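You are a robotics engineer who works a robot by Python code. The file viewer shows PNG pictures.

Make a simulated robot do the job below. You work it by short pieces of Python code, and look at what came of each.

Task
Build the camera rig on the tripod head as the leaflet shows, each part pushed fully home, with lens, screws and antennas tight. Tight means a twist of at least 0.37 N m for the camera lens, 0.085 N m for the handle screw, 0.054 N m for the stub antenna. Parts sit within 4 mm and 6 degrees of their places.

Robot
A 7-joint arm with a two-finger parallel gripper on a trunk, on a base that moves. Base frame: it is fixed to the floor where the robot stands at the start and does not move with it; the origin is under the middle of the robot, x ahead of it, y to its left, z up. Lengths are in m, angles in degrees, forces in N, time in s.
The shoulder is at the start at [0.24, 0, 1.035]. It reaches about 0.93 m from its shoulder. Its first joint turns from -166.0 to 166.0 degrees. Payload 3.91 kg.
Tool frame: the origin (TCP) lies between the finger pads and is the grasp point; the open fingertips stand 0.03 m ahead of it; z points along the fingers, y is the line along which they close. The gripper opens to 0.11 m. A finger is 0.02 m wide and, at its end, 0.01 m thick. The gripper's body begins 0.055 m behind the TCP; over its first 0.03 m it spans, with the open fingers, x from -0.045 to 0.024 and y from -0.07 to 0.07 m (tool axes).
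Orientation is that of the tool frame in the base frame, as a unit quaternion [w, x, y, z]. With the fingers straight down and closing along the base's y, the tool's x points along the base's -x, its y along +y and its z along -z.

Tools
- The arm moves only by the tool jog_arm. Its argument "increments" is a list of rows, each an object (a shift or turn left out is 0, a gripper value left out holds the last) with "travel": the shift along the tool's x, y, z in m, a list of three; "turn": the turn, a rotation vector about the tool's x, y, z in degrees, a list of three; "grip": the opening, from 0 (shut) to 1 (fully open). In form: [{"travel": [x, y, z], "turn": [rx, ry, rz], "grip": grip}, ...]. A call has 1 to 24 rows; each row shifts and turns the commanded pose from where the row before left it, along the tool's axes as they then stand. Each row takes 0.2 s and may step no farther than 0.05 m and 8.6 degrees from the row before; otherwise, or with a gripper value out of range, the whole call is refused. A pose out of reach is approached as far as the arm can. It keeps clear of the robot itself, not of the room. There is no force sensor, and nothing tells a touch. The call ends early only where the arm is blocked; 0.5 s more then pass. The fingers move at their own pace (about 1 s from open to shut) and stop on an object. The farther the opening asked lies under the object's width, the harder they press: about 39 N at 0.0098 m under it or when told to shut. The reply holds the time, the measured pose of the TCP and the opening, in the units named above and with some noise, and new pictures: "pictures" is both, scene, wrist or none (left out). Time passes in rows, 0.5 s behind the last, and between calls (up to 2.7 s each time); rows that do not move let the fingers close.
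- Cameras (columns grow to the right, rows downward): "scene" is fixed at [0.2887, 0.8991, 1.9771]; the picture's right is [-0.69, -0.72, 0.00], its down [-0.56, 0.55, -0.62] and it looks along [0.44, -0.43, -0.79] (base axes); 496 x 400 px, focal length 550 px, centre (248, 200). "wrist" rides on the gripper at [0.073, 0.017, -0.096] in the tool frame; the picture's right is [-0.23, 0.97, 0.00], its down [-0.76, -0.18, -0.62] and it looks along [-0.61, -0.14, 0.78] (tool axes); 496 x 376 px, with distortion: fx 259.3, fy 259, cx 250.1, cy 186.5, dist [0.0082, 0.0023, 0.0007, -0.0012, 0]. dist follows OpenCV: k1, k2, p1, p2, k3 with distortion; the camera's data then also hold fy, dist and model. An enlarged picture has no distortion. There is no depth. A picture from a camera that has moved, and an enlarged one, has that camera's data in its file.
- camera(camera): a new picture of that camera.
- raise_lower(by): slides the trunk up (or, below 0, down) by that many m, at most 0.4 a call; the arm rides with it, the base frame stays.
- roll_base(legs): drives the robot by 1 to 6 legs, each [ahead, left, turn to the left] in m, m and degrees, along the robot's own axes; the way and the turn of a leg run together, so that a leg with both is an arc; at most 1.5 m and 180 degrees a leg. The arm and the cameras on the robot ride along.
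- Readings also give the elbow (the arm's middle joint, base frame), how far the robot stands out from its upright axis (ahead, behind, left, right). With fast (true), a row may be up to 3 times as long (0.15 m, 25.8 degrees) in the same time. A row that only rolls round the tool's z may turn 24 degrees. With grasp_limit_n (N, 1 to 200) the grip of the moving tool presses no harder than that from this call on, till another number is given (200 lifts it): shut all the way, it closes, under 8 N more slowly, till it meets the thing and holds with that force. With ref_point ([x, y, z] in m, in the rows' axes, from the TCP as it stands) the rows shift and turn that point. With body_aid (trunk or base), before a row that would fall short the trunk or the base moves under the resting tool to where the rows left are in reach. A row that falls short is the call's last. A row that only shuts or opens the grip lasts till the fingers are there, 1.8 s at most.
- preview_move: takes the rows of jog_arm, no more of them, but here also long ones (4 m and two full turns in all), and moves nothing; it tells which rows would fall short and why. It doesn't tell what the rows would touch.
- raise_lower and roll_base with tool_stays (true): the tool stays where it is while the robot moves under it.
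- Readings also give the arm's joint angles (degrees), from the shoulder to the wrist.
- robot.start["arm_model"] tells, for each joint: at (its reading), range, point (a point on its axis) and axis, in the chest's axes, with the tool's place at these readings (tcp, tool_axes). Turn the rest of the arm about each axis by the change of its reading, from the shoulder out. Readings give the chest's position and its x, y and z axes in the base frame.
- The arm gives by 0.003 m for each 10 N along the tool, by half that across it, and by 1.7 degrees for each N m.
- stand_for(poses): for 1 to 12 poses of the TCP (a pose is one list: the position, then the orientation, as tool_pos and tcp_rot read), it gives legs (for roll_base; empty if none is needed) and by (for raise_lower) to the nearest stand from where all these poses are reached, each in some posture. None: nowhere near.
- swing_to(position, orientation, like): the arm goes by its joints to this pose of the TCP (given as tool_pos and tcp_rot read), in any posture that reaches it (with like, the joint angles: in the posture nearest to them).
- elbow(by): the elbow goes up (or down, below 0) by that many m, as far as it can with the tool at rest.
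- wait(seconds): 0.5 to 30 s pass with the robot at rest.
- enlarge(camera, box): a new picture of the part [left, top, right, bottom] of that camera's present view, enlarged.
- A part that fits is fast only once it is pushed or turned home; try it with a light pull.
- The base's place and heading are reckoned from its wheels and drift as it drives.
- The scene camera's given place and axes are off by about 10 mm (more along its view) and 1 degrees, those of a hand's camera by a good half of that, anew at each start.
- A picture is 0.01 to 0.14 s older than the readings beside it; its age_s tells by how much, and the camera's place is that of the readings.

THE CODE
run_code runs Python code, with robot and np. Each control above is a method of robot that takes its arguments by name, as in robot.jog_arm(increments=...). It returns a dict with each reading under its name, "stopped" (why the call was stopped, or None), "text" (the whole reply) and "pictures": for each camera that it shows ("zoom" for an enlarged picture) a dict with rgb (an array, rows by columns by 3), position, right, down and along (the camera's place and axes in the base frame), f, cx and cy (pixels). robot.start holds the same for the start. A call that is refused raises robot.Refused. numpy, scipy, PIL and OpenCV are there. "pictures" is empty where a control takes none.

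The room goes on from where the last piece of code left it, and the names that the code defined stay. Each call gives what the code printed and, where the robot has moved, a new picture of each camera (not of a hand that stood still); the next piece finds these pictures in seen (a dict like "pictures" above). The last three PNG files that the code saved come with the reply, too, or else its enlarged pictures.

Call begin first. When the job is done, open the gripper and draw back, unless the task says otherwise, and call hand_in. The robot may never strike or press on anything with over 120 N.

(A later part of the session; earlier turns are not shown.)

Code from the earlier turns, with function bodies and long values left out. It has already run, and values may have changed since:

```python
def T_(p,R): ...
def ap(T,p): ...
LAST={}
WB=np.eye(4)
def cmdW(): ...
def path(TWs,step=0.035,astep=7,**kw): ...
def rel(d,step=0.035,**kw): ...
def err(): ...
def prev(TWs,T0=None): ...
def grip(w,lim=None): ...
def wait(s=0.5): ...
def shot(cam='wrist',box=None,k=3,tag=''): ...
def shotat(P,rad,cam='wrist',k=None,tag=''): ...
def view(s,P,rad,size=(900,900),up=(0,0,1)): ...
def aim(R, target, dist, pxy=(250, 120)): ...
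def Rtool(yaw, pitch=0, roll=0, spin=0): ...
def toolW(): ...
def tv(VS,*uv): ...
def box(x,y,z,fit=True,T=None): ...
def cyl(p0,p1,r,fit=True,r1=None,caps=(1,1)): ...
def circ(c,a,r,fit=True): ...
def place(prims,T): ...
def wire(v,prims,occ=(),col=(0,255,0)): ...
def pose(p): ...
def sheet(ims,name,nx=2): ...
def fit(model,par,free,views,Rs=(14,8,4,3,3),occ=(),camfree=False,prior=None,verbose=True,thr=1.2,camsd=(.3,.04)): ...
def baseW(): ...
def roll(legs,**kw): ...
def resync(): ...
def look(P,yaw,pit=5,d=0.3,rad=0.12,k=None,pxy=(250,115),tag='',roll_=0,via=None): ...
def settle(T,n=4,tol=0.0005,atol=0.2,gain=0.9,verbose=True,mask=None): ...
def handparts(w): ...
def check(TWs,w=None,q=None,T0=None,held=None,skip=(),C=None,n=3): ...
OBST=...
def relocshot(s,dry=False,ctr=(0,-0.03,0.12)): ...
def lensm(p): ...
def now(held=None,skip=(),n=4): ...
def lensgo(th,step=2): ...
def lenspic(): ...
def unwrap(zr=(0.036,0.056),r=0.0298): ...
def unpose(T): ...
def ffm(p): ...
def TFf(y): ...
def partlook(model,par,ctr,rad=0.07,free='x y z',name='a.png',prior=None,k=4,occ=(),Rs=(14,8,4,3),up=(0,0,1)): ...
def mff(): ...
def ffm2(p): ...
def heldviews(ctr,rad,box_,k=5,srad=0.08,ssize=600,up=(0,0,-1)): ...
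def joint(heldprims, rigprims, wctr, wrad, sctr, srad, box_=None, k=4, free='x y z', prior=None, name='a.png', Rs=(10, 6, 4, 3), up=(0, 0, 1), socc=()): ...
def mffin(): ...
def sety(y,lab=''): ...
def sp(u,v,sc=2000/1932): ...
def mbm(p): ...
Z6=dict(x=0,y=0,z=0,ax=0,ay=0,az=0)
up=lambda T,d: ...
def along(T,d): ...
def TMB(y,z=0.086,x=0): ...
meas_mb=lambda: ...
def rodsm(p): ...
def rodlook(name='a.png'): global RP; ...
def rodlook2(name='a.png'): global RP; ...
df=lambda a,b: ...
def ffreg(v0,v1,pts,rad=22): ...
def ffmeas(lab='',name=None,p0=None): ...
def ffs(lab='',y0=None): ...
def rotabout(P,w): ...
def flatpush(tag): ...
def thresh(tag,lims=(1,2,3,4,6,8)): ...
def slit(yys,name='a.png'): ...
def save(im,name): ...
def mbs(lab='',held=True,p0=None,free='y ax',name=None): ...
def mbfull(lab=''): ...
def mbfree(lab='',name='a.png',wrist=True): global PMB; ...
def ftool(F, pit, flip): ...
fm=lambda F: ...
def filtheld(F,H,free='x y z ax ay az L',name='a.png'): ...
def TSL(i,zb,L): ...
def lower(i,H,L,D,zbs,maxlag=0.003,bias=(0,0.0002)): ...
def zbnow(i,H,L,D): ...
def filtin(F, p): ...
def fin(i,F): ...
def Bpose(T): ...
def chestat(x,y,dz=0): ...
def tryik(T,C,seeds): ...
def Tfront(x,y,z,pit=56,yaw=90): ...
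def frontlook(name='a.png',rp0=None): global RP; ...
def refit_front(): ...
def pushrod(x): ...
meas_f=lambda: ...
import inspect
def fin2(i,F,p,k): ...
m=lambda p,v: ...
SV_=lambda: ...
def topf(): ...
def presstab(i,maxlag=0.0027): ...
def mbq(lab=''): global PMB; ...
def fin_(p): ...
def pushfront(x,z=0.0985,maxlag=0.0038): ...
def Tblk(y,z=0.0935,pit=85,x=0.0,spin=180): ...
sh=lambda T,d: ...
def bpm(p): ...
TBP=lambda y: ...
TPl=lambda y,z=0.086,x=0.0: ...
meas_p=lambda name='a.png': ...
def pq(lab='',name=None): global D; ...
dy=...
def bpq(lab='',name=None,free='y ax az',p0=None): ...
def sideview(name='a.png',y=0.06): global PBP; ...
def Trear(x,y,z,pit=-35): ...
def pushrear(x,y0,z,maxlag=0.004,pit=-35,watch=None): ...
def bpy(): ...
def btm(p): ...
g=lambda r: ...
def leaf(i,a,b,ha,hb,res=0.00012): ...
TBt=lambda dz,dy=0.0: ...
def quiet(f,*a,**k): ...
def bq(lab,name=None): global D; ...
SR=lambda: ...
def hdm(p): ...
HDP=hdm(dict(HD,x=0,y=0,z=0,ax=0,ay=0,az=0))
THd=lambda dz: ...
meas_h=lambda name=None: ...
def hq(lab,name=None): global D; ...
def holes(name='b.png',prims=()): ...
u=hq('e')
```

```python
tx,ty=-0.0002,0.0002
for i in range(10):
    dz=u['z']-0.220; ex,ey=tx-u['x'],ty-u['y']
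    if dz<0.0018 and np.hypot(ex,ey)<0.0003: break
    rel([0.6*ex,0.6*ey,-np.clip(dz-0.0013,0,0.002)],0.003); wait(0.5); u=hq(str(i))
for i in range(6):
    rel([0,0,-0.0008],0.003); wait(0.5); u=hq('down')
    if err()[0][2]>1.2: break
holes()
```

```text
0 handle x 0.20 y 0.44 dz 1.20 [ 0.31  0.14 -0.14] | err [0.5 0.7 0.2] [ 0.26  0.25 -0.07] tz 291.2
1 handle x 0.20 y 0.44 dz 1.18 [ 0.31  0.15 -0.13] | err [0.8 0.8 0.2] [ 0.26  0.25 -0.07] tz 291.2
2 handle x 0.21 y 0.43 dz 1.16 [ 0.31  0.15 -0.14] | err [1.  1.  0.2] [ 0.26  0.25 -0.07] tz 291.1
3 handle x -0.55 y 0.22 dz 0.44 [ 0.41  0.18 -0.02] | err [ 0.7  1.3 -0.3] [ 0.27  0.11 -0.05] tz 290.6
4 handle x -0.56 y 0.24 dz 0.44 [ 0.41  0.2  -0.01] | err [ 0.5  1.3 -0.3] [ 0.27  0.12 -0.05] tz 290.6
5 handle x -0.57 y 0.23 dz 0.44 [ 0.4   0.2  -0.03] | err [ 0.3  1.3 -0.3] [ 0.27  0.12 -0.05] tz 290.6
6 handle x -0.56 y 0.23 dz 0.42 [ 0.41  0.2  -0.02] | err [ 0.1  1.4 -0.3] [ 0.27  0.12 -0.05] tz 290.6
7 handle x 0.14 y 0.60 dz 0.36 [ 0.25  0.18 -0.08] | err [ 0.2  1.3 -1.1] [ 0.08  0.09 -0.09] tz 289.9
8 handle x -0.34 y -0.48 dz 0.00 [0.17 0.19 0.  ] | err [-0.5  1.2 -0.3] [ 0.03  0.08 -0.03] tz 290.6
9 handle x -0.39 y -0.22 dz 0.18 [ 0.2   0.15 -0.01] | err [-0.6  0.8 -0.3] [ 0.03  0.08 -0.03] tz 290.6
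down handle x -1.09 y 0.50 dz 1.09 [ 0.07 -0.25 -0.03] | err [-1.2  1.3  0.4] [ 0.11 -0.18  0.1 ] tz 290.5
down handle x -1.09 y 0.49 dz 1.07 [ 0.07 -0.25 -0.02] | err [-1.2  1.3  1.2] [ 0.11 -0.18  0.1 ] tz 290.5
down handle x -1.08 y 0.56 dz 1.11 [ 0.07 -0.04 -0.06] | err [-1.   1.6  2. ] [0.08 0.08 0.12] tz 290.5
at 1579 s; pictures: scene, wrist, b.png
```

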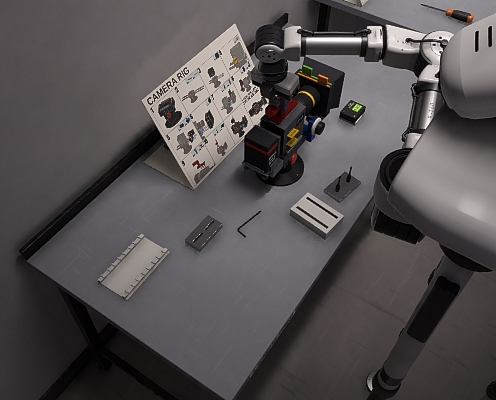

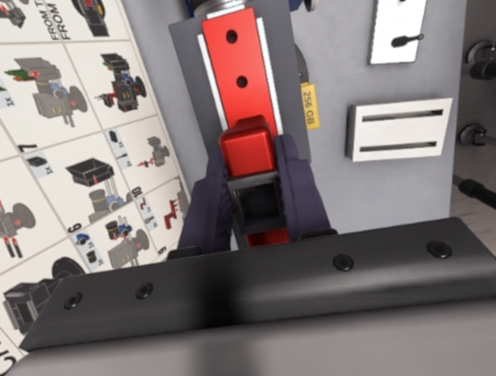

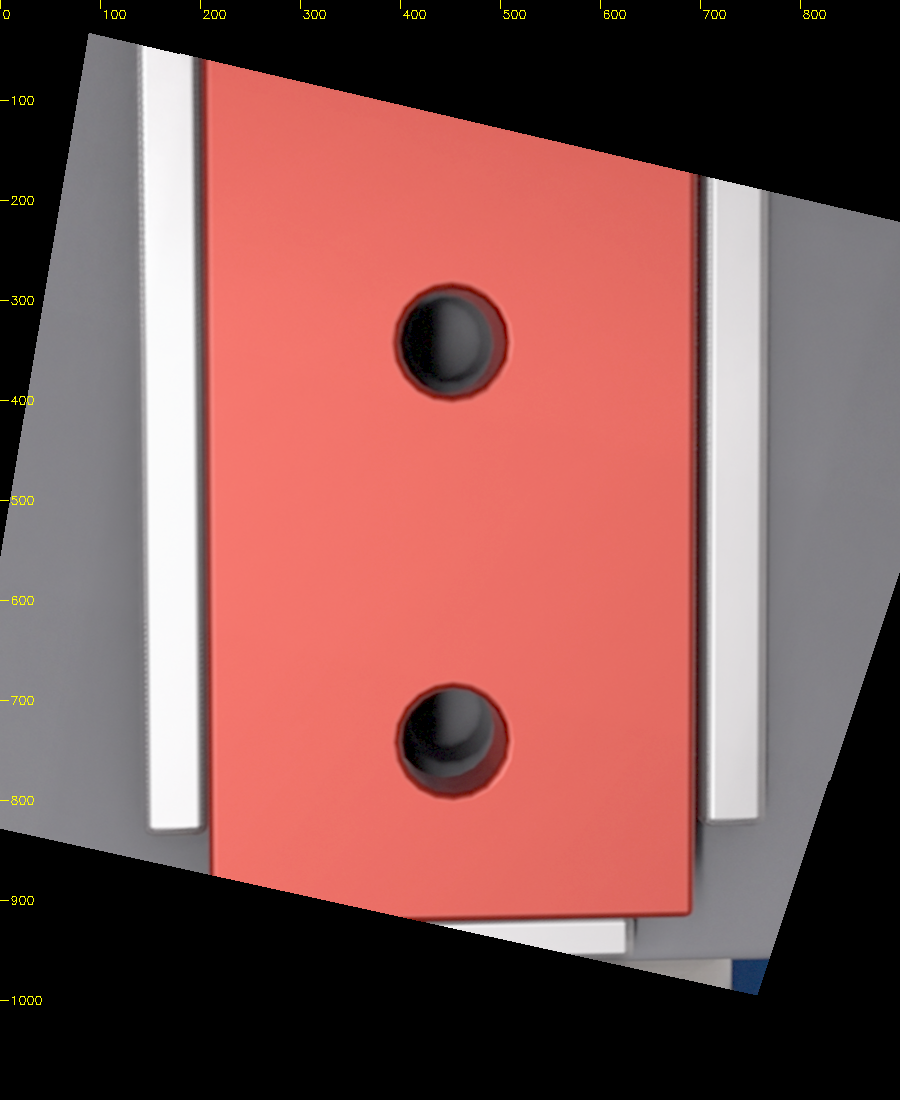

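```python
def hgap(lab=''):
    s=shot('wrist',box=[175,0,300,110],k=6); v=view(s,[0,-0.025,0.224],0.035,(1050,1050),up=(0,1,0)); im=v.draw(1.0).astype(float); hgap.v=v
    red=np.clip((im[...,0]-im[...,1])/np.median((im[...,0]-im[...,1])[500:560,430:450]),0,1); lum=im[...,1]; out=[]
    for r in (380,760):
        a=red[r-12:r+12].mean(0); idx=np.where(a>0.35)[0]; xl,xr=idx[0]-0.5,idx[-1]+0.5
        L=lum[r-12:r+12].mean(0); cs=[]
        for lo,hi in ((int(xl)-90,int(xl)-2),(int(xr)+2,int(xr)+90)):
            seg=L[lo:hi]; th=(seg.max()+np.median(L[int(xl)-150:int(xl)-110]))/2; k=np.where(seg>th)[0]; cs.append(lo+(k[0]+k[-1])/2)
        fx=(v.onz((xl,r),0.228)[0]+v.onz((xr,r),0.228)[0])/2; rx=(v.onz((cs[0],r),0.224)[0]+v.onz((cs[1],r),0.224)[0])/2; out.append((fx-rx)*1e3)
    col=red[:,380:420].mean(1); yf=np.where(col>0.35)[0][-1]+0.5; c0=int(cs[1]); Lc=lum[:,c0-8:c0+8].mean(1); th=(Lc[700:760].mean()+np.median(L[int(xl)-150:int(xl)-110]))/2; yr=760+np.where(Lc[760:]<th)[0][0]
    dy=(v.onz((400,yf),0.228)[1]+0.050)-(v.onz((c0,yr),0.224)[1]+0.0446)
    print(lab,'dx rear %.2f front %.2f dy %.2f'%(out[0],out[1],dy*1e3),err()[0].round(1)); return np.mean(out),dy*1e3
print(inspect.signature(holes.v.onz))
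rel([0,0.0003,0.0012],0.002); wait(0.5); dx,dy=hgap('light')
for i in range(8):
    if abs(dx)<0.2 and abs(dy)<0.35: break
    rel([-0.0004*np.sign(dx)*(abs(dx)>0.2),-0.0003*np.sign(dy)*(abs(dy)>0.35),0],0.002); wait(0.5); dx,dy=hgap(str(i))
sheet([hgap.v.draw(0.5)],'b.png')
```

```text
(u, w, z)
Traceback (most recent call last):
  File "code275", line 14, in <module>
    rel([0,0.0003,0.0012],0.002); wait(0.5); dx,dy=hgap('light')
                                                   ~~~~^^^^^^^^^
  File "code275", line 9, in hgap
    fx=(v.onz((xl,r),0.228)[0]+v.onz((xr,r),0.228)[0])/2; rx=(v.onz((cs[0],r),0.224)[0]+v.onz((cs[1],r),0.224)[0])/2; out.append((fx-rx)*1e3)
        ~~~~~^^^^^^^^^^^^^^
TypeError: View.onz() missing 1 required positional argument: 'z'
at 1580 s; pictures: scene, wrist, 6306_zoom.png, 6307_zoom.png, 6308_zoom.png
```

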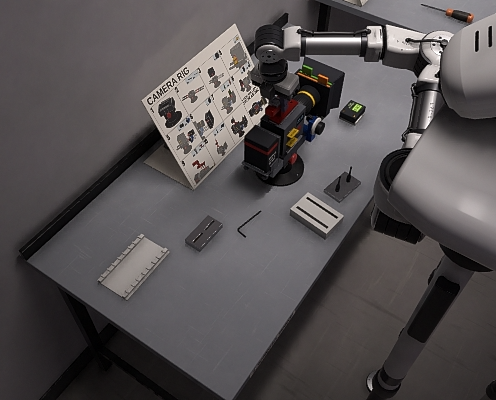

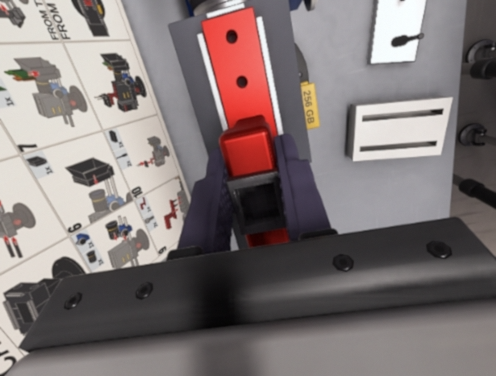

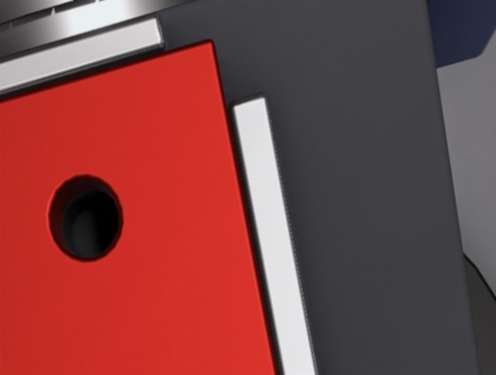

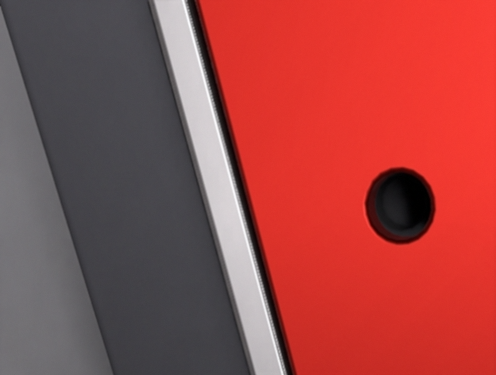

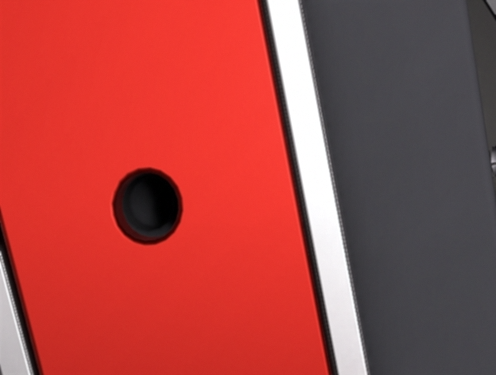

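```python
def hgap(lab=''):
    s=shot('wrist',box=[175,0,300,110],k=6); v=view(s,[0,-0.025,0.224],0.035,(1050,1050),up=(0,1,0)); im=v.draw(1.0).astype(float); hgap.v=v
    red=np.clip((im[...,0]-im[...,1])/np.median((im[...,0]-im[...,1])[500:560,430:450]),0,1); lum=im[...,1]; out=[]
    for r in (380,760):
        a=red[r-12:r+12].mean(0); idx=np.where(a>0.35)[0]; xl,xr=idx[0]-0.5,idx[-1]+0.5
        L=lum[r-12:r+12].mean(0); cs=[]; bg=np.median(L[int(xl)-130:int(xl)-100])
        for lo,hi in ((int(xl)-90,int(xl)-2),(int(xr)+2,int(xr)+90)):
            seg=L[lo:hi]; th=(seg.max()+bg)/2; k=np.where(seg>th)[0]; cs.append(lo+(k[0]+k[-1])/2)
        fx=(v.onz(xl,r,0.228)[0]+v.onz(xr,r,0.228)[0])/2; rx=(v.onz(cs[0],r,0.224)[0]+v.onz(cs[1],r,0.224)[0])/2; out.append((fx-rx)*1e3)
    col=red[:,380:420].mean(1); yf=np.where(col>0.35)[0][-1]+0.5; c0=int(cs[1]); Lc=lum[:,c0-8:c0+8].mean(1); th=(Lc[700:760].mean()+bg)/2; yr=760+np.where(Lc[760:]<th)[0][0]
    dy=(v.onz(400,yf,0.228)[1]+0.050)-(v.onz(c0,yr,0.224)[1]+0.0446)
    print(lab,'dx rear %.2f front %.2f dy %.2f'%(out[0],out[1],dy*1e3),err()[0].round(1)); return np.mean(out),dy*1e3
dx,dy=hgap('light')
for i in range(8):
    if abs(dx)<0.2 and abs(dy)<0.35: break
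    rel([-0.0004*np.sign(dx)*(abs(dx)>0.2),-0.0003*np.sign(dy)*(abs(dy)>0.35),0],0.002); wait(0.5); dx,dy=hgap(str(i))
sheet([hgap.v.draw(0.5)],'b.png')
```

```text
light dx rear -0.47 front -0.55 dy 0.19 [-0.8  1.2  0.7]
0 dx rear 0.23 front 0.27 dy 0.64 [-0.3  1.8  1.1]
1 dx rear -0.16 front -0.16 dy 0.32 [-0.4  1.   0.5]
at 1582 s; pictures: scene, wrist, b.png
```

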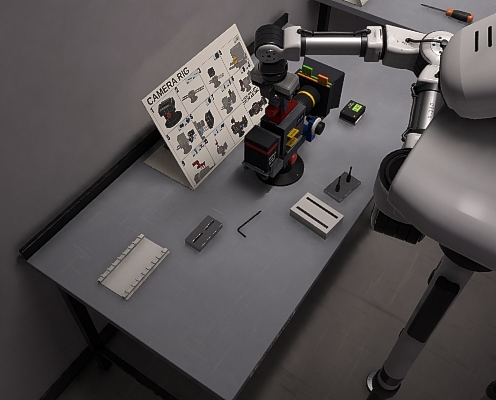

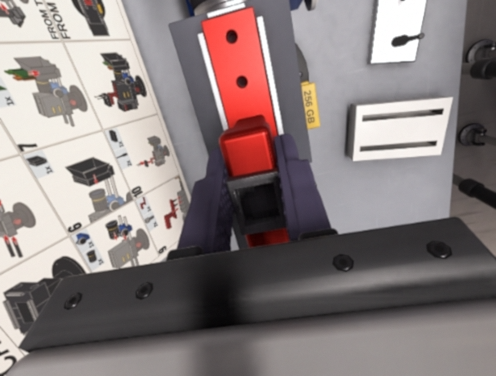

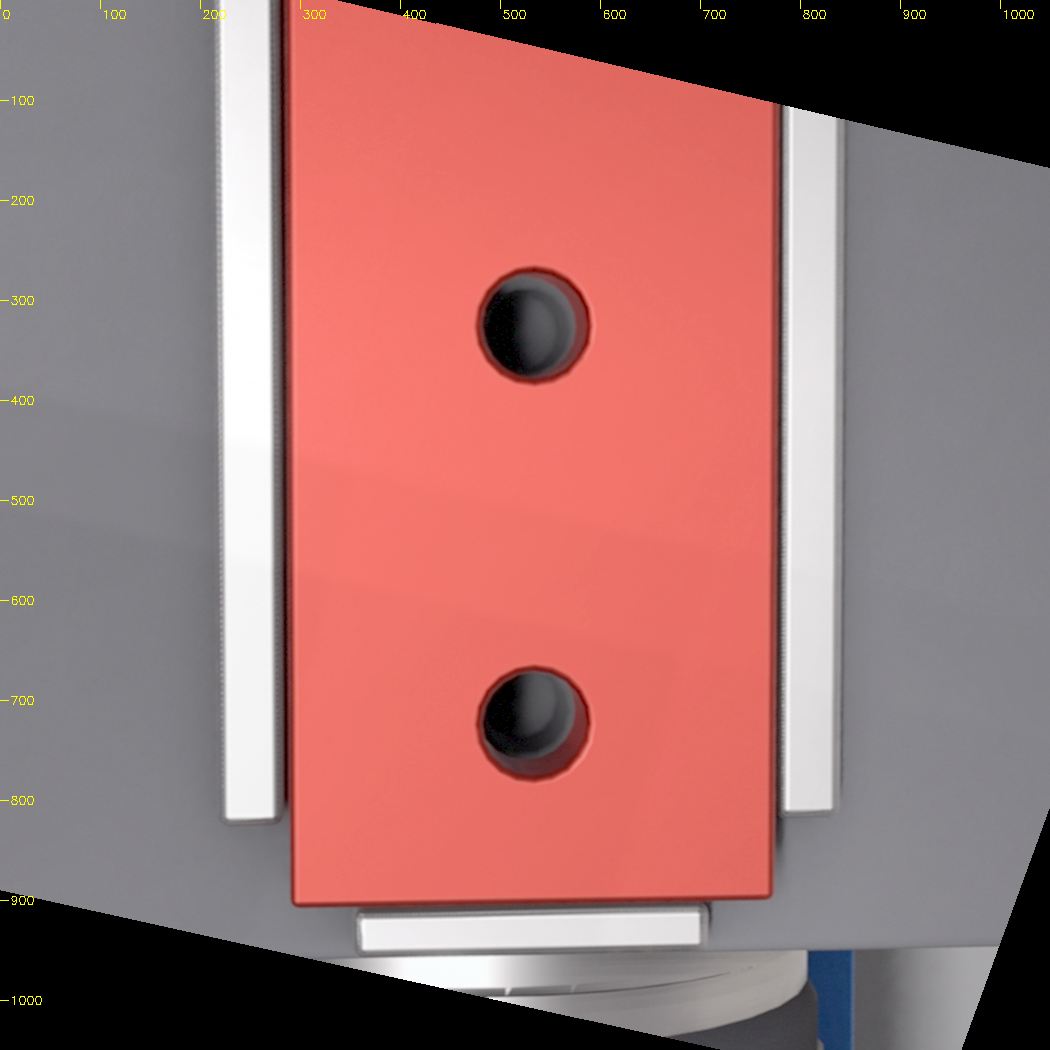

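```python
for i in range(10):
    if abs(dx)<0.25 and abs(dy)<0.22: break
    rel([-0.0002*np.sign(dx)*(abs(dx)>0.15),-0.0002*np.sign(dy)*(abs(dy)>0.15),0],0.002); wait(0.5); dx,dy=hgap(str(i))
grip(0.032); wait(0.5); dx,dy=hgap('released'); sheet([hgap.v.draw(0.5)],'b.png')
```

```text
0 dx rear -0.24 front -0.26 dy 0.26 [-0.5  1.3  0.5]
1 dx rear -0.04 front -0.08 dy -0.08 [-0.6  1.1  0.5]
released dx rear 0.12 front 0.09 dy -0.32 [0.2 0.9 0.1]
at 1585 s; pictures: scene, wrist, b.png
```

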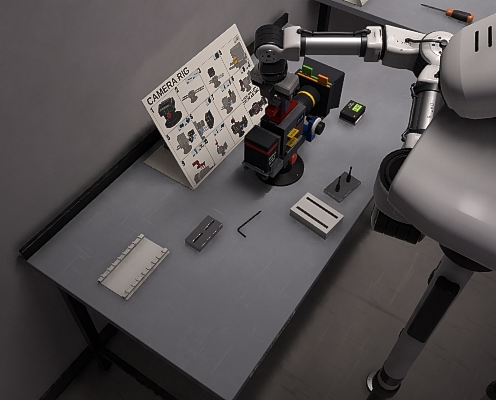

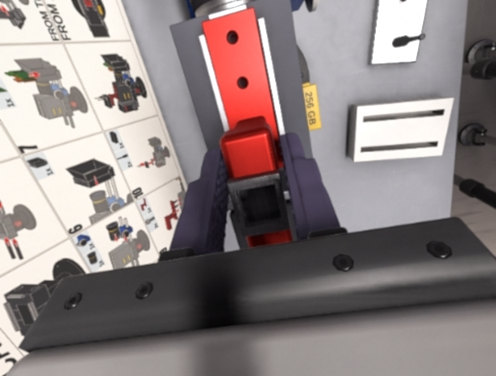

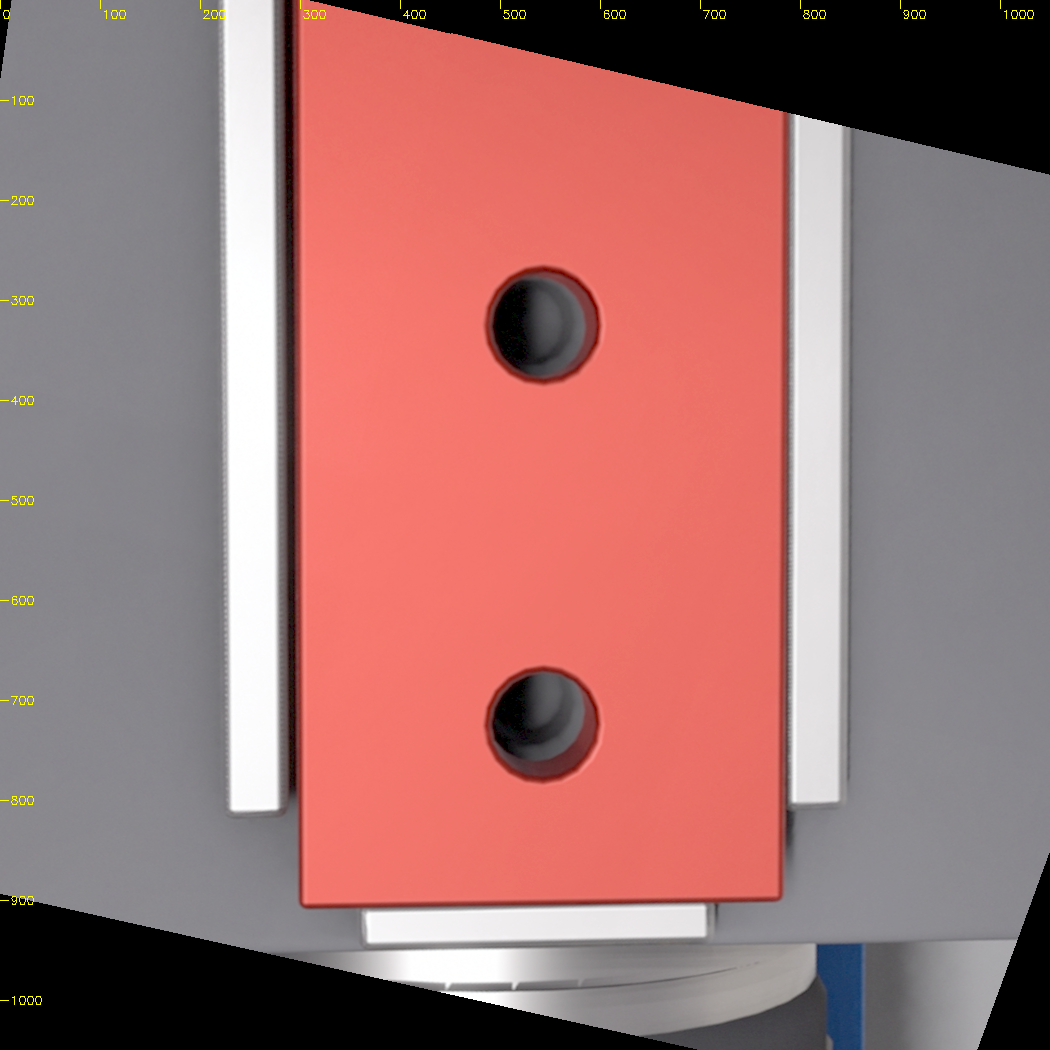

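```python
grip(0.05); C=cmdW(); path([along(C,-0.02)],0.01); path([along(C,-0.08)],0.02)
HDW=place(HDP,T_([0.0001,-0.0002,0.220],np.eye(3))); OBST['handle']=[q for q in HDW if q['k']=='box']
for k,v in handparts(0.010).items():
    for q in v:
        if q['k']=='box': print(k,(q['lo']*1e3).round(1),(q['hi']*1e3).round(1))
way=[T_([-0.08,0.10,0.42],Rtool(45,0)),T_([-0.14,0.16,0.44],Rtool(20,8))]
c=check(way,0.05); print(prev(way)[:60]); path(way); _=now(); print(ap(WB,LAST['elbow']))
```

```text
fingers [-10.  -15.5  12. ] [10. -5. 30.]
fingers [-11. -22. -20.] [11. -5. 12.]
fingers [-13. -27. -55.] [ 13.  -5. -20.]
fingers [-10.   5.  12.] [10.  15.5 30. ]
fingers [-11.   5. -20.] [11. 22. 12.]
fingers [-13.   5. -55.] [ 13.  27. -20.]
body [ -24.  -62. -115.] [ 24.  62. -55.]
body [ -48.  -22. -130.] [-24.  22. -70.]
cam [  66.   -4. -132.] [108.  40. -88.]
  -> [-0.08  0.1   0.42] [91, 116, -67, 115, 123, -98, -14] margin 8 | fingers-handle 51; arm-handle 171; arm-body 239
  -> [-0.14  0.16  0.44] [104, 119, -54, 128, 132, -88, 16] margin 5 | arm-handle 239; arm-body 303; arm-battery 303
every row is in reach
   now J [96, 111, -52, 128, 127, -96, 23] arm-handle 285; arm-battery 332; arm-plate 339; arm-body 340
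[-0.4372 -0.0662  0.5332]
at 1591 s; pictures: scene, wrist
```

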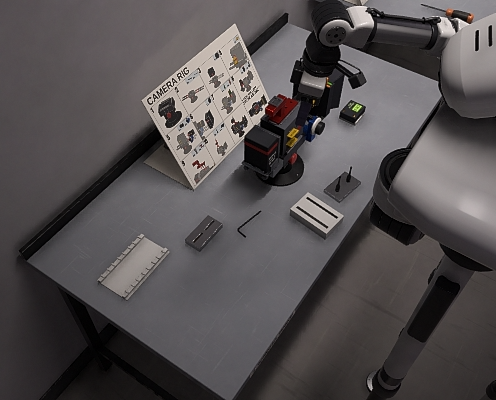

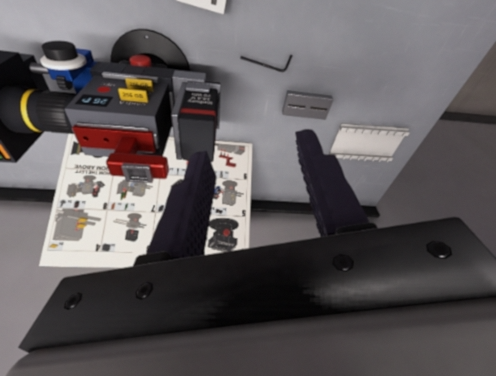

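```python
roll([[-0.035,-0.385,0]]); resync(); print(np.round(baseW()[:3,3],4)); grip(0.10)
T=aim(Rtool(20,0),np.array([0,0.0,0.17]),0.36,(250,115)); c=check([T],0.10); print(c,prev([T])[:60])
if c>0.03:
    s=look((0,0.0,0.17),20,0,0.36,0.17,k=3.5)
    if s is not None: relocshot(s); print(np.round(baseW(),4))
```

```text
base [-0.7009 -0.126 ] -0.4
[-0.701  -0.126  -0.7498]
  -> [-0.059 -0.006  0.401] [48, 128, -81, 109, 129, -85, 42] margin -4 | fingers-handle 96; arm-handle 206; arm-body 269
0.09611488757545149 every row is in reach
look pos [-0.0604 -0.0036  0.3984] err mm [-1.2  2.1 -2.7] deg [-0.03 -0.06 -0.15] w 0.0999 J [44, 113, -72, 110, 118, -98, 52]
leaflet 259 [-0.78 -5.39 -0.46 -0.03 -0.06  0.12]
fit n [1074] med px 0.71 x=-0.90(0.03) y=-5.32(0.03) az=-0.01(0.03)
[[ 1.      0.0074  0.     -0.7002]
 [-0.0074  1.      0.     -0.1201]
 [ 0.      0.      1.     -0.7498]
 [ 0.      0.      0.      1.    ]]
at 1599 s; pictures: scene, wrist, loc.png
```

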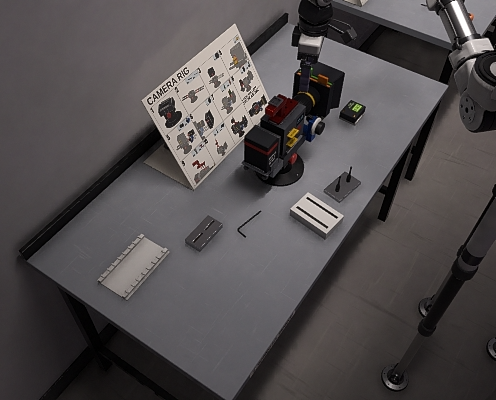

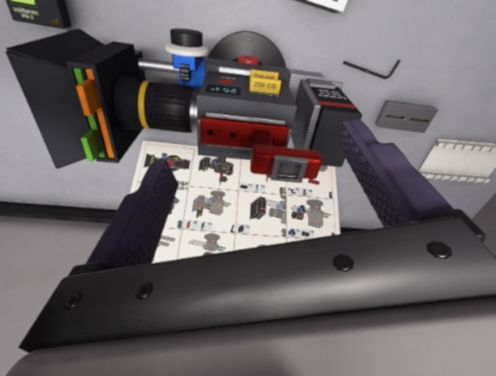

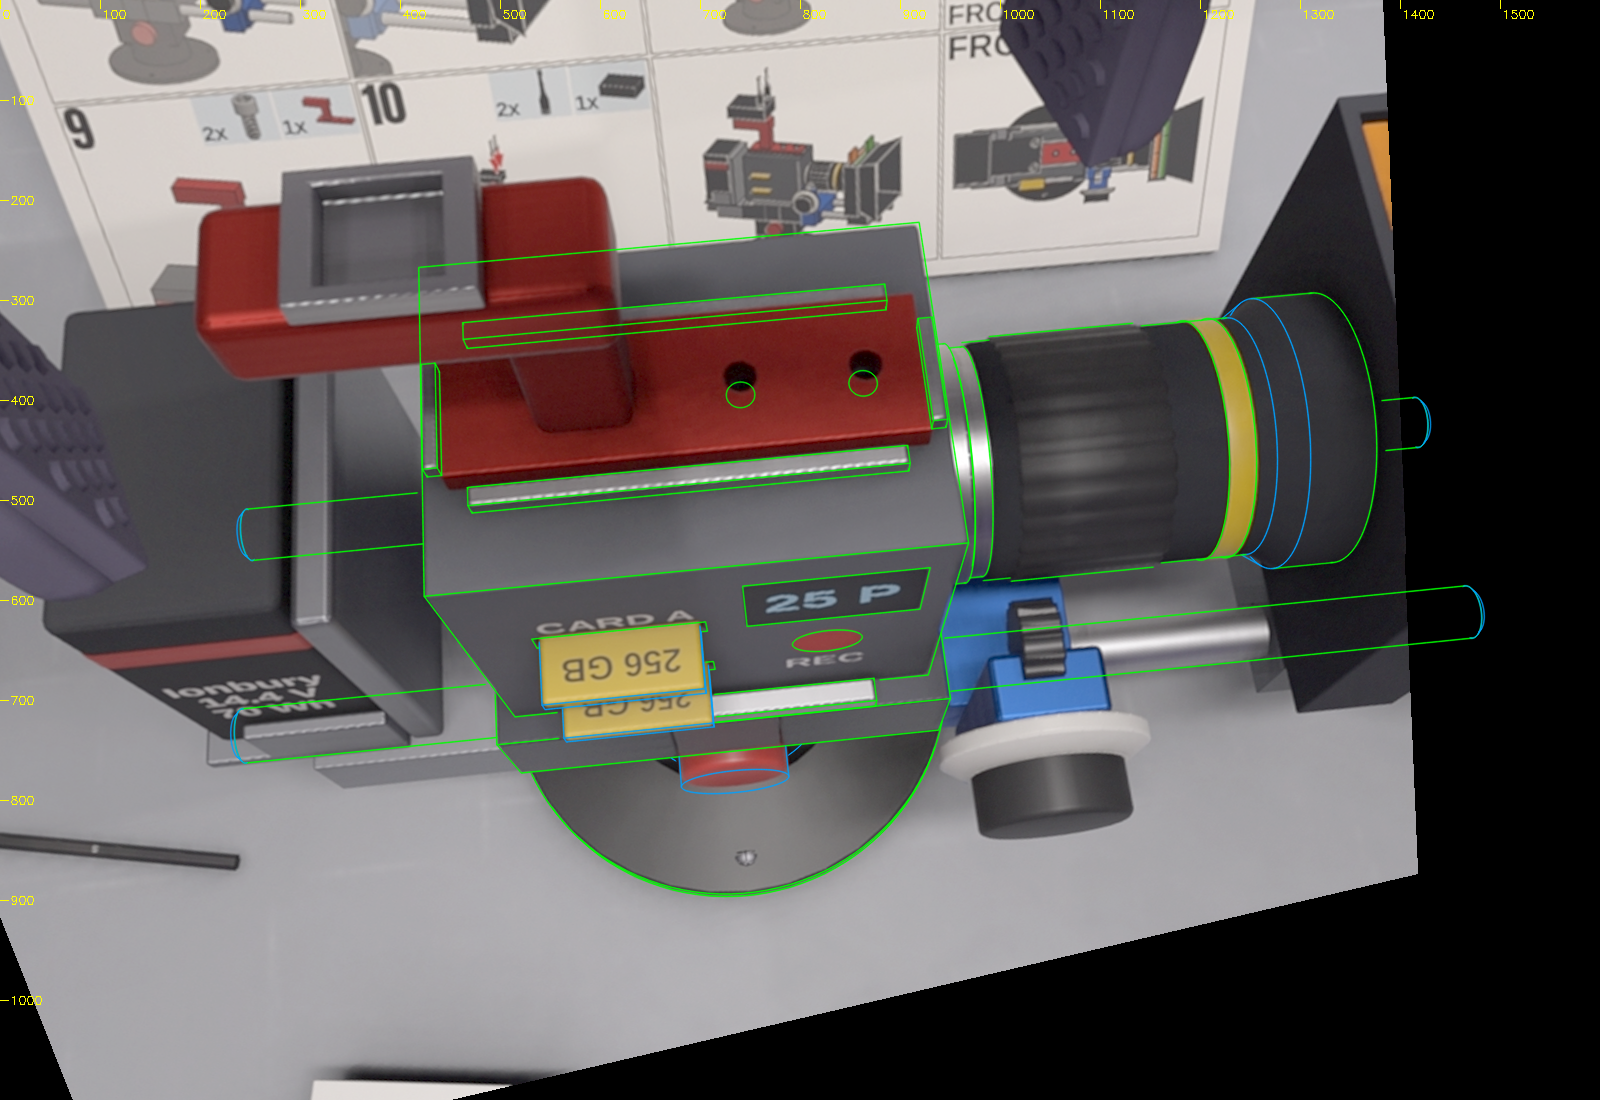

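```python
PSc=np.array([0.05,-0.275,0.02]); SS_=[]
w=[T_([-0.05,-0.22,0.38],Rtool(20,0)),T_([0.0,-0.33,0.26],Rtool(30,5))]; c=check(w,0.07); grip(0.07); path(w)
for y_,p_,d_ in ((35,15,0.22),(130,20,0.22)):
    T=aim(Rtool(y_,p_),PSc,d_,(250,115)); c=check([T],0.07); t=prev([T]); print(t[:60])
    if c>0.02 and t.startswith('every'):
        path([T]); wait(0.5); SS_.append(shotat(PSc,0.05,k=6)); _=now()
SV2=[view(s_,PSc,0.045,(900,900)) for s_ in SS_]
sheet([v.draw(0.55) for v in SV2],'a.png')
```

```text
-> [-0.05 -0.22  0.38] [71, 103, -68, 111, 111, -105, 25] margin 10 | arm-handle 206; arm-matte 227; arm-body 263
  -> [ 0.   -0.33  0.26] [77, 91, -79, 103, 93, -96, -4] margin 11 | fingers-matte 43; arm-matte 150; arm-lens 219
  -> [ 0.023 -0.29   0.117] [78, 78, -92, 106, 80, -76, -7] margin 24 | fingers-matte 18; body-matte 22; fingers-rods 31
every row is in reach
  -> [ 0.073 -0.307  0.114] [57, 79, -87, 69, 97, -98, -117] margin 17 | fingers-screws 53; fingers-matte 56; body-matte 57
every row is in reach
   now J [57, 79, -87, 69, 96, -99, -117] fingers-screws 53; fingers-matte 56; body-matte 57; fingers-rods 74
at 1607 s; pictures: scene, wrist, a.png
```

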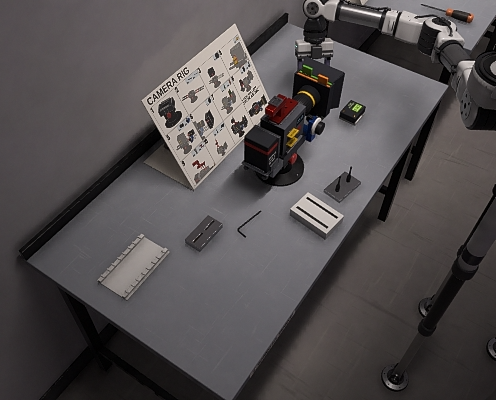

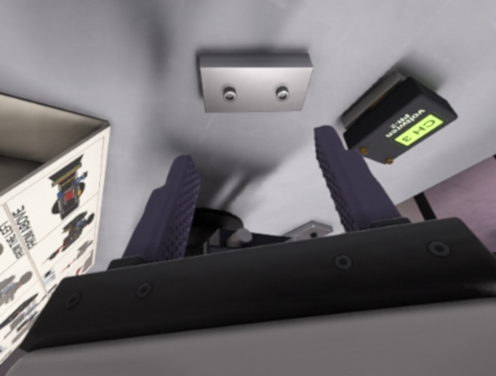

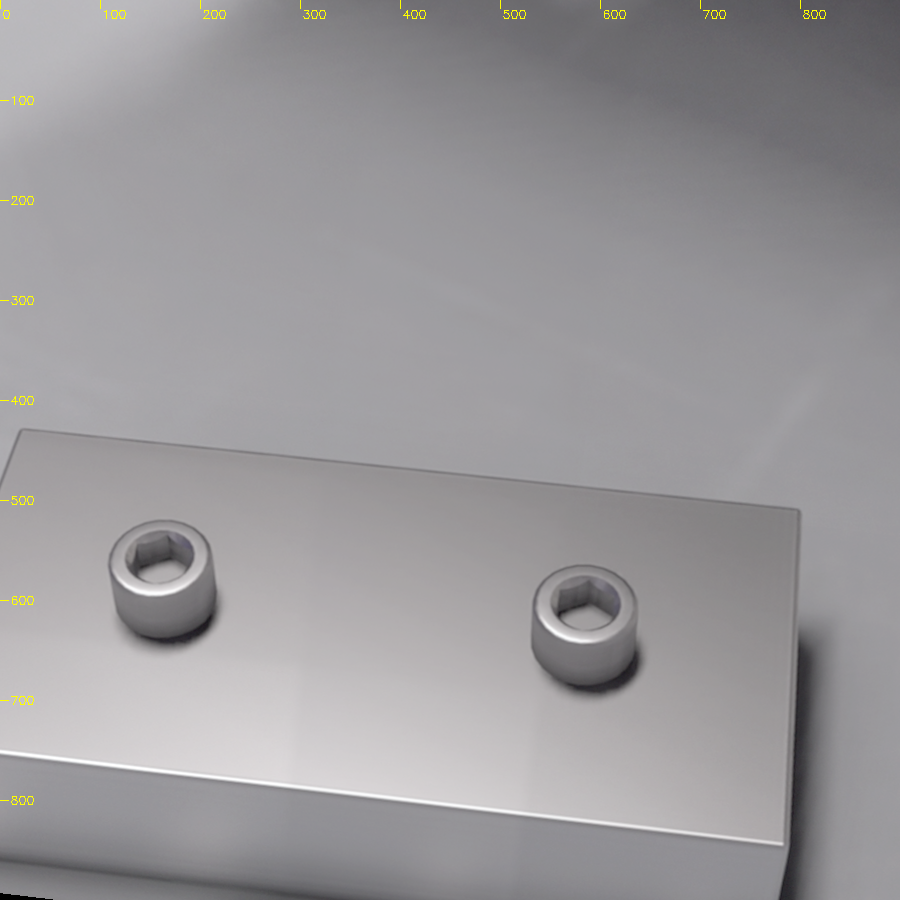

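```python
v=SV2[0]; print([v.onz(*u,0.025).round(4) for u in ((161,558),(585,604))],[v.onz(*u,0.018).round(4) for u in ((21,429),(801,510),(784,843))])
PSc=(v.onz(161,558,0.025)+v.onz(585,604,0.025))/2; PSc[2]=0.018
s=shotat(PSc,0.055,k=6); SS_=[s]
T=aim(Rtool(60,12),PSc,0.22,(250,115)); c=check([up(toolW(),0.02),T],0.07); t=prev([T]); print(t[:60])
if c>0.02 and t.startswith('every'):
    path([up(cmdW(),0.02),T]); wait(0.5); SS_.append(shotat(PSc,0.055,k=6)); _=now()
SV2=[view(s_,PSc,0.05,(1000,800)) for s_ in SS_]
sheet([v.draw(0.55) for v in SV2],'a.png')
```

```text
[array([ 0.0372, -0.3048,  0.025 ]), array([ 0.0731, -0.2883,  0.025 ])] [array([ 0.0105, -0.2946,  0.018 ]), array([ 0.0825, -0.2615,  0.018 ]), array([ 0.0985, -0.2969,  0.018 ])]
  -> [ 0.073 -0.308  0.135] [57, 81, -86, 70, 98, -100, -116] margin 15 | fingers-matte 51; body-matte 57; fingers-screws 63
  -> [ 0.04  -0.317  0.117] [74, 78, -89, 95, 85, -83, -40] margin 16 | fingers-receiver 53; fingers-screws 55; fingers-matte 55
every row is in reach
   now J [74, 78, -89, 95, 85, -82, -40] fingers-receiver 54; fingers-screws 56; fingers-matte 59; body-matte 63
at 1610 s; pictures: scene, wrist, a.png
```

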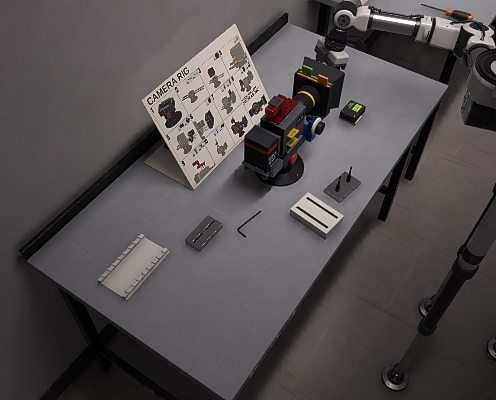

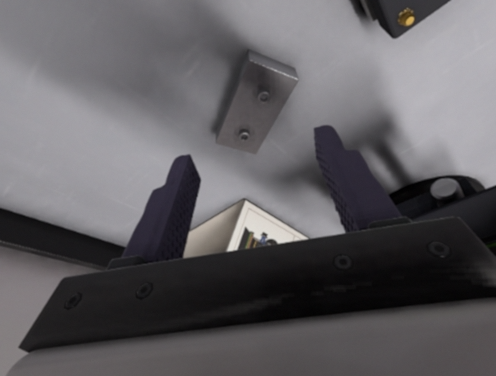

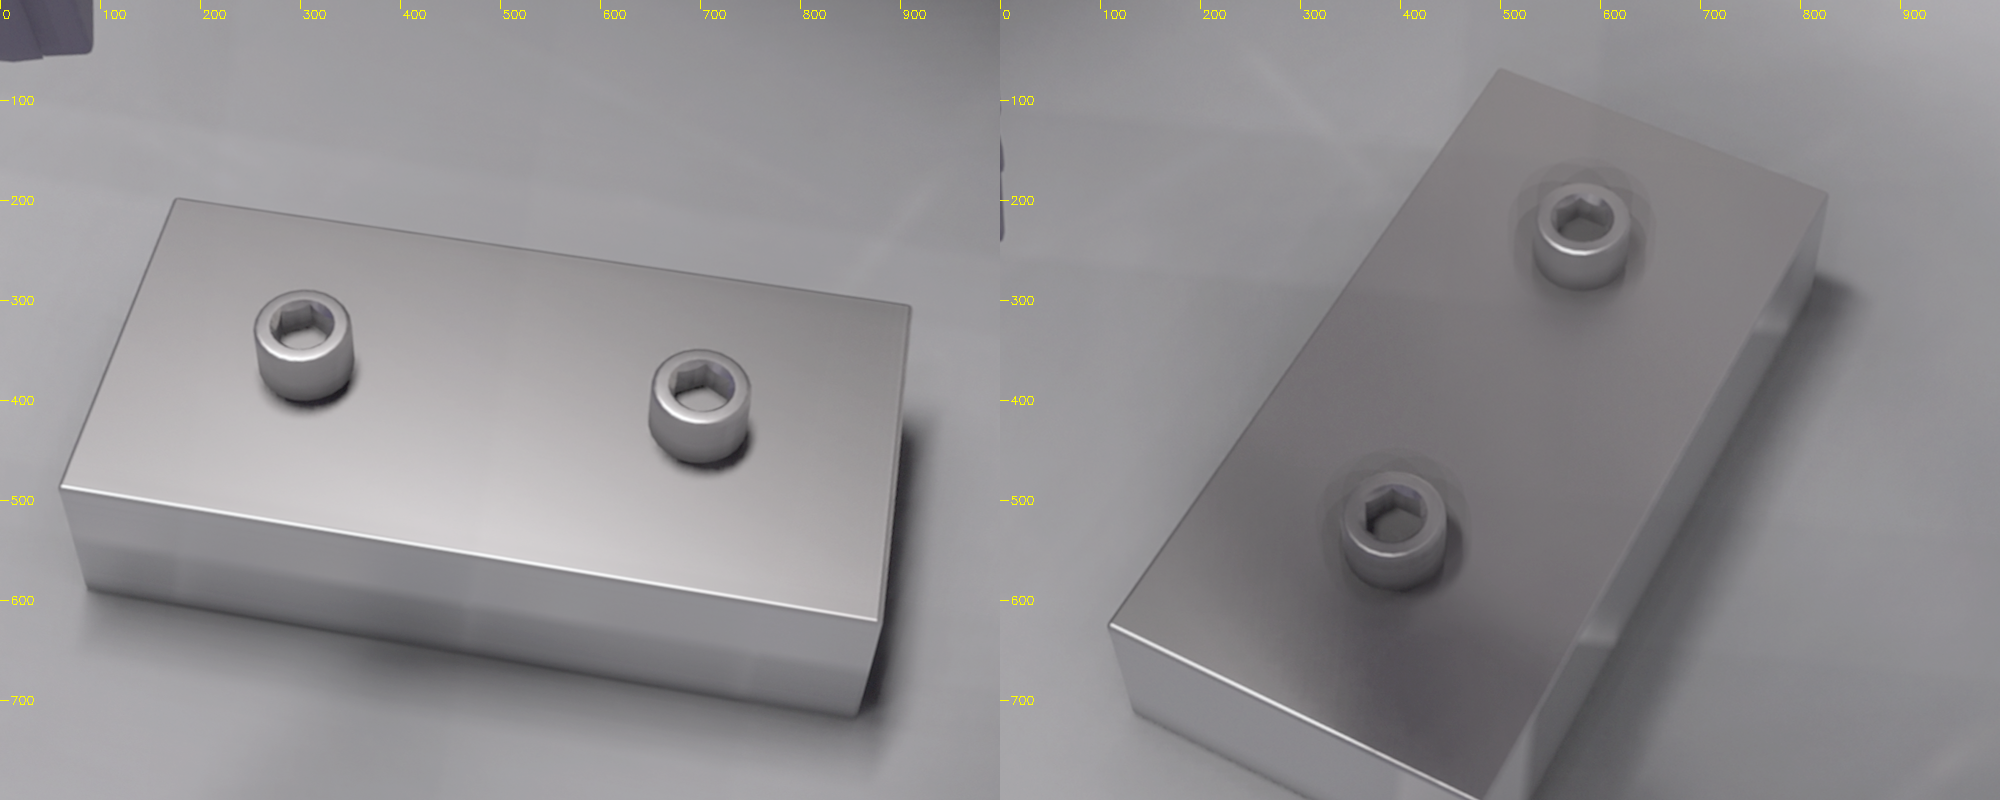

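```python
Q={k:g(tv(SV2,*u)) for k,u in dict(s0=[(302,325),(396,513)],s1=[(701,386),(584,219)],c0=[(175,198),(109,625)],c1=[(912,306),(500,68)],c2=[(879,620),(829,193)],b0=[None,None]).items() if k!='b0'}
for k in Q: print(k,(Q[k]*1e3).round(1))
az=np.degrees(np.arctan2(*(Q['c1']-Q['c0'])[[1,0]])); c=(Q['c0']+Q['c2'])/2
def shm(p,which=(0,1)):
    pr=place([box((-p['l']/2,p['l']/2),(-p['w']/2,p['w']/2),(0,p['h']))],pose({k:p[k] for k in Z6}))
    for i in which:
        a=np.array([p['x']+p['x%d'%i],p['y']+p['y%d'%i],p['z']]); pr+=[cyl(a+[0,0,p['h0']],a+[0,0,p['h1']],p['r'],caps=(1,0)),circ(a+[0,0,p['h1']+0.0003],[0,0,1],0.0032)]
    return pr
SD=dict(x=c[0],y=c[1],z=0,ax=0,ay=0,az=az,l=0.08,w=0.04,h=c[2],h0=c[2]+0.0005,h1=Q['s0'][2]-0.0003,r=0.005,x0=Q['s0'][0]-c[0],y0=Q['s0'][1]-c[1],x1=Q['s1'][0]-c[0],y1=Q['s1'][1]-c[1])
SD=fit(shm,SD,'x y az l w h h0 h1 r x0 y0 x1 y1',SV2,Rs=(8,5,4,3),camfree=True,camsd=(0.5,0.06))
sheet([v.draw(0.55,wire(v,shm(SD))) for v in SV2],'a.png')
```

```text
s0 [  36.8 -304.4   24.7]
s1 [  72.9 -287.8   24.6]
c0 [  10.6 -294.6   18.3]
c1 [  82.6 -261.4   18.2]
c2 [  98.8 -297.4   18.9]
Traceback (most recent call last):
  File "code282", line 10, in <module>
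    SD=fit(shm,SD,'x y az l w h h0 h1 r x0 y0 x1 y1',SV2,Rs=(8,5,4,3),camfree=True,camsd=(0.5,0.06))
  File "code282", line 6, in shm
    for i in which:
             ^^^^^
TypeError: 'View' object is not iterable
at 1610 s; pictures: none, as the robot has not moved
```

```python
SWH=[0,1]
def shm(p):
    pr=place([box((-p['l']/2,p['l']/2),(-p['w']/2,p['w']/2),(0,p['h']))],pose({k:p[k] for k in Z6}))
    for i in SWH:
        a=np.array([p['x']+p['x%d'%i],p['y']+p['y%d'%i],p['z']]); pr+=[cyl(a+[0,0,p['h0']],a+[0,0,p['h1']],p['r'],caps=(1,1))]
    return pr
SD=fit(shm,SD,'x y az l w h h0 h1 r x0 y0 x1 y1',SV2,Rs=(8,5,4,3),camfree=True,camsd=(0.5,0.06))
sheet([v.draw(0.55,wire(v,shm(SD))) for v in SV2],'a.png')
```

```text
fit n [300, 289] med px 0.55 x=54.80(0.36) y=-295.88(0.41) az=24.66(0.08) l=79.42(0.15) w=39.35(0.10) h=18.59(0.12) h0=18.64(0.14) h1=24.76(0.13) r=4.71(0.02) x0=-18.06(0.06) y0=-8.56(0.06) x1=18.09(0.05) y1=8.07(0.07)
at 1610 s; pictures: a.png
```

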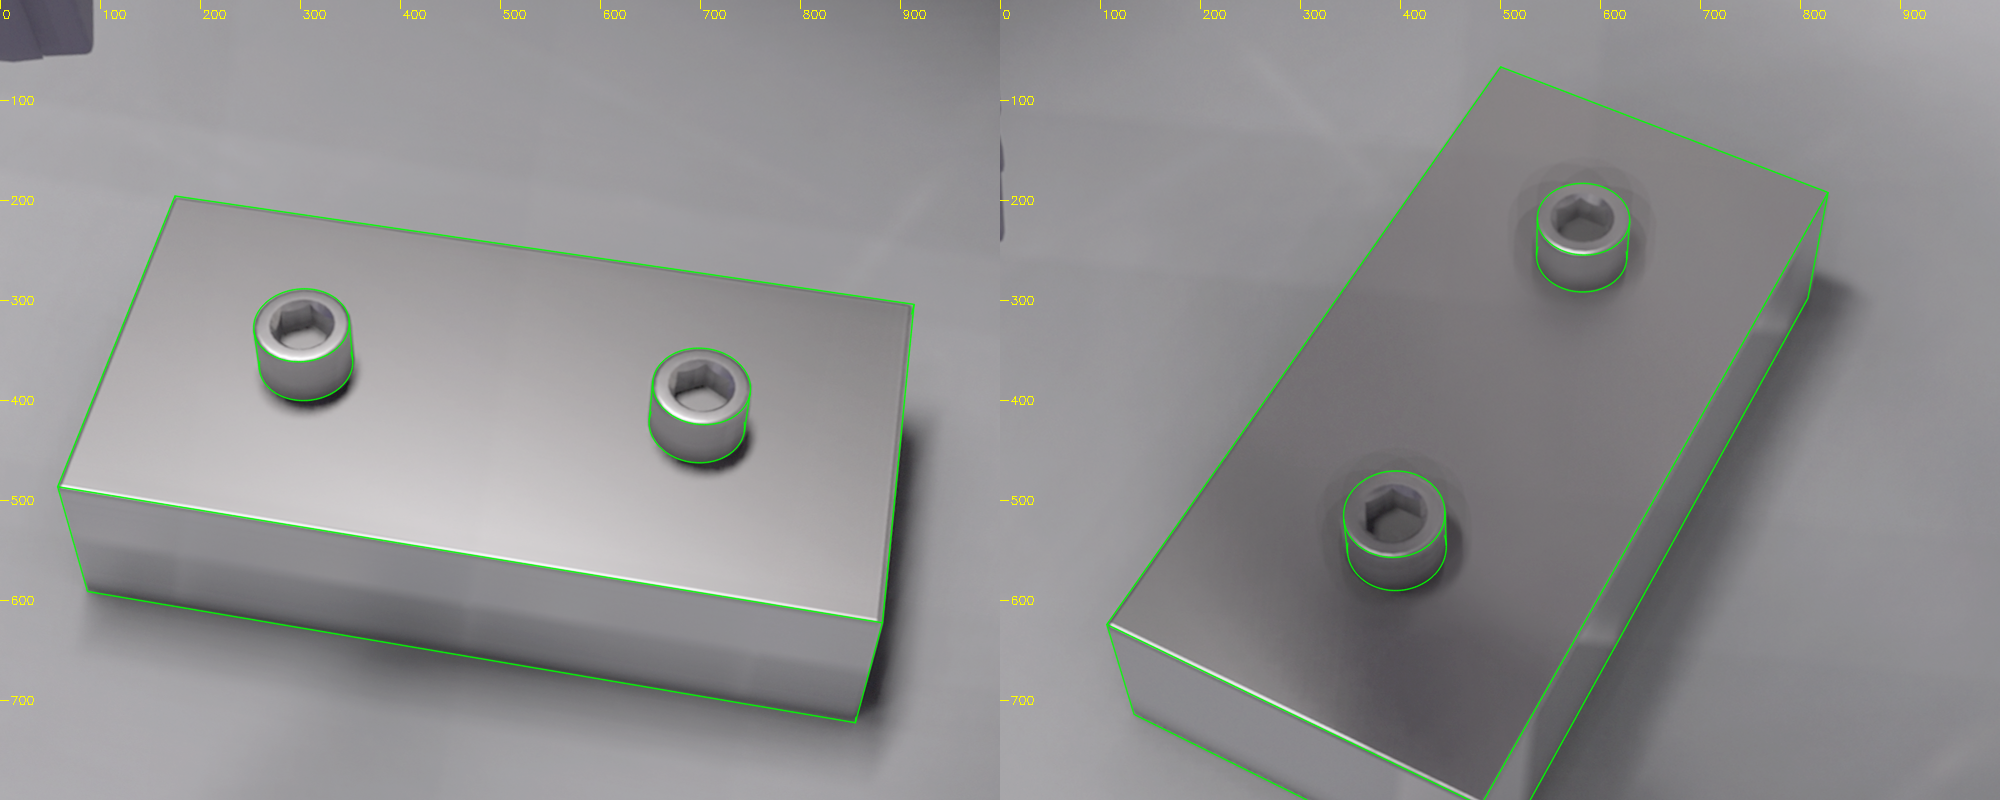

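```python
OBST['screws']=shm(SD)
def spos(p,i): return np.array([p['x']+p['x%d'%i],p['y']+p['y%d'%i],p['z']+p['h0']])   # underside of the head
TSc=lambda P,dz=0.0008,yaw=90: T_(np.array(P)+[0,0,0.030+dz],Rtool(yaw,0))
def pickscrew(i):
    global SDn
    grip(0.022); Tg=TSc(spos(SD,i)); c=check([up(Tg,0.06),up(Tg,0.02)],0.022)
    path([up(Tg,0.06)]); path([up(Tg,0.016)],0.015); wait(0.5); settle(up(Tg,0.014),2,0.001,0.2)
    SDn=partlook(shm,SD,spos(SD,i)+[0,0,0.002],0.045,free='x y z',prior={'x':1.5,'y':1.5,'z':0.6},k=6,Rs=(16,10,5,3))
    return TSc(spos(SDn,i))
Tg=pickscrew(0); print(Tg[:3,3])
```

```text
-> [ 0.037 -0.304  0.109] [68, 82, -94, 96, 82, -87, -62] margin 28 | body-matte 35; arm-matte 39; fingers-screws 55
  -> [ 0.037 -0.304  0.069] [68, 80, -97, 94, 79, -84, -63] margin 30 | fingers-screws 16; arm-matte 34; body-matte 35
settled 2 [ 0.14  0.2  -1.37] [0.07 0.59 0.36]
fit n [167] med px 1.13 x=54.33(0.04) y=-295.16(0.12) z=-0.80(0.24)
[ 0.0363 -0.3037  0.0486]
at 1617 s; pictures: scene, wrist, a.png
```

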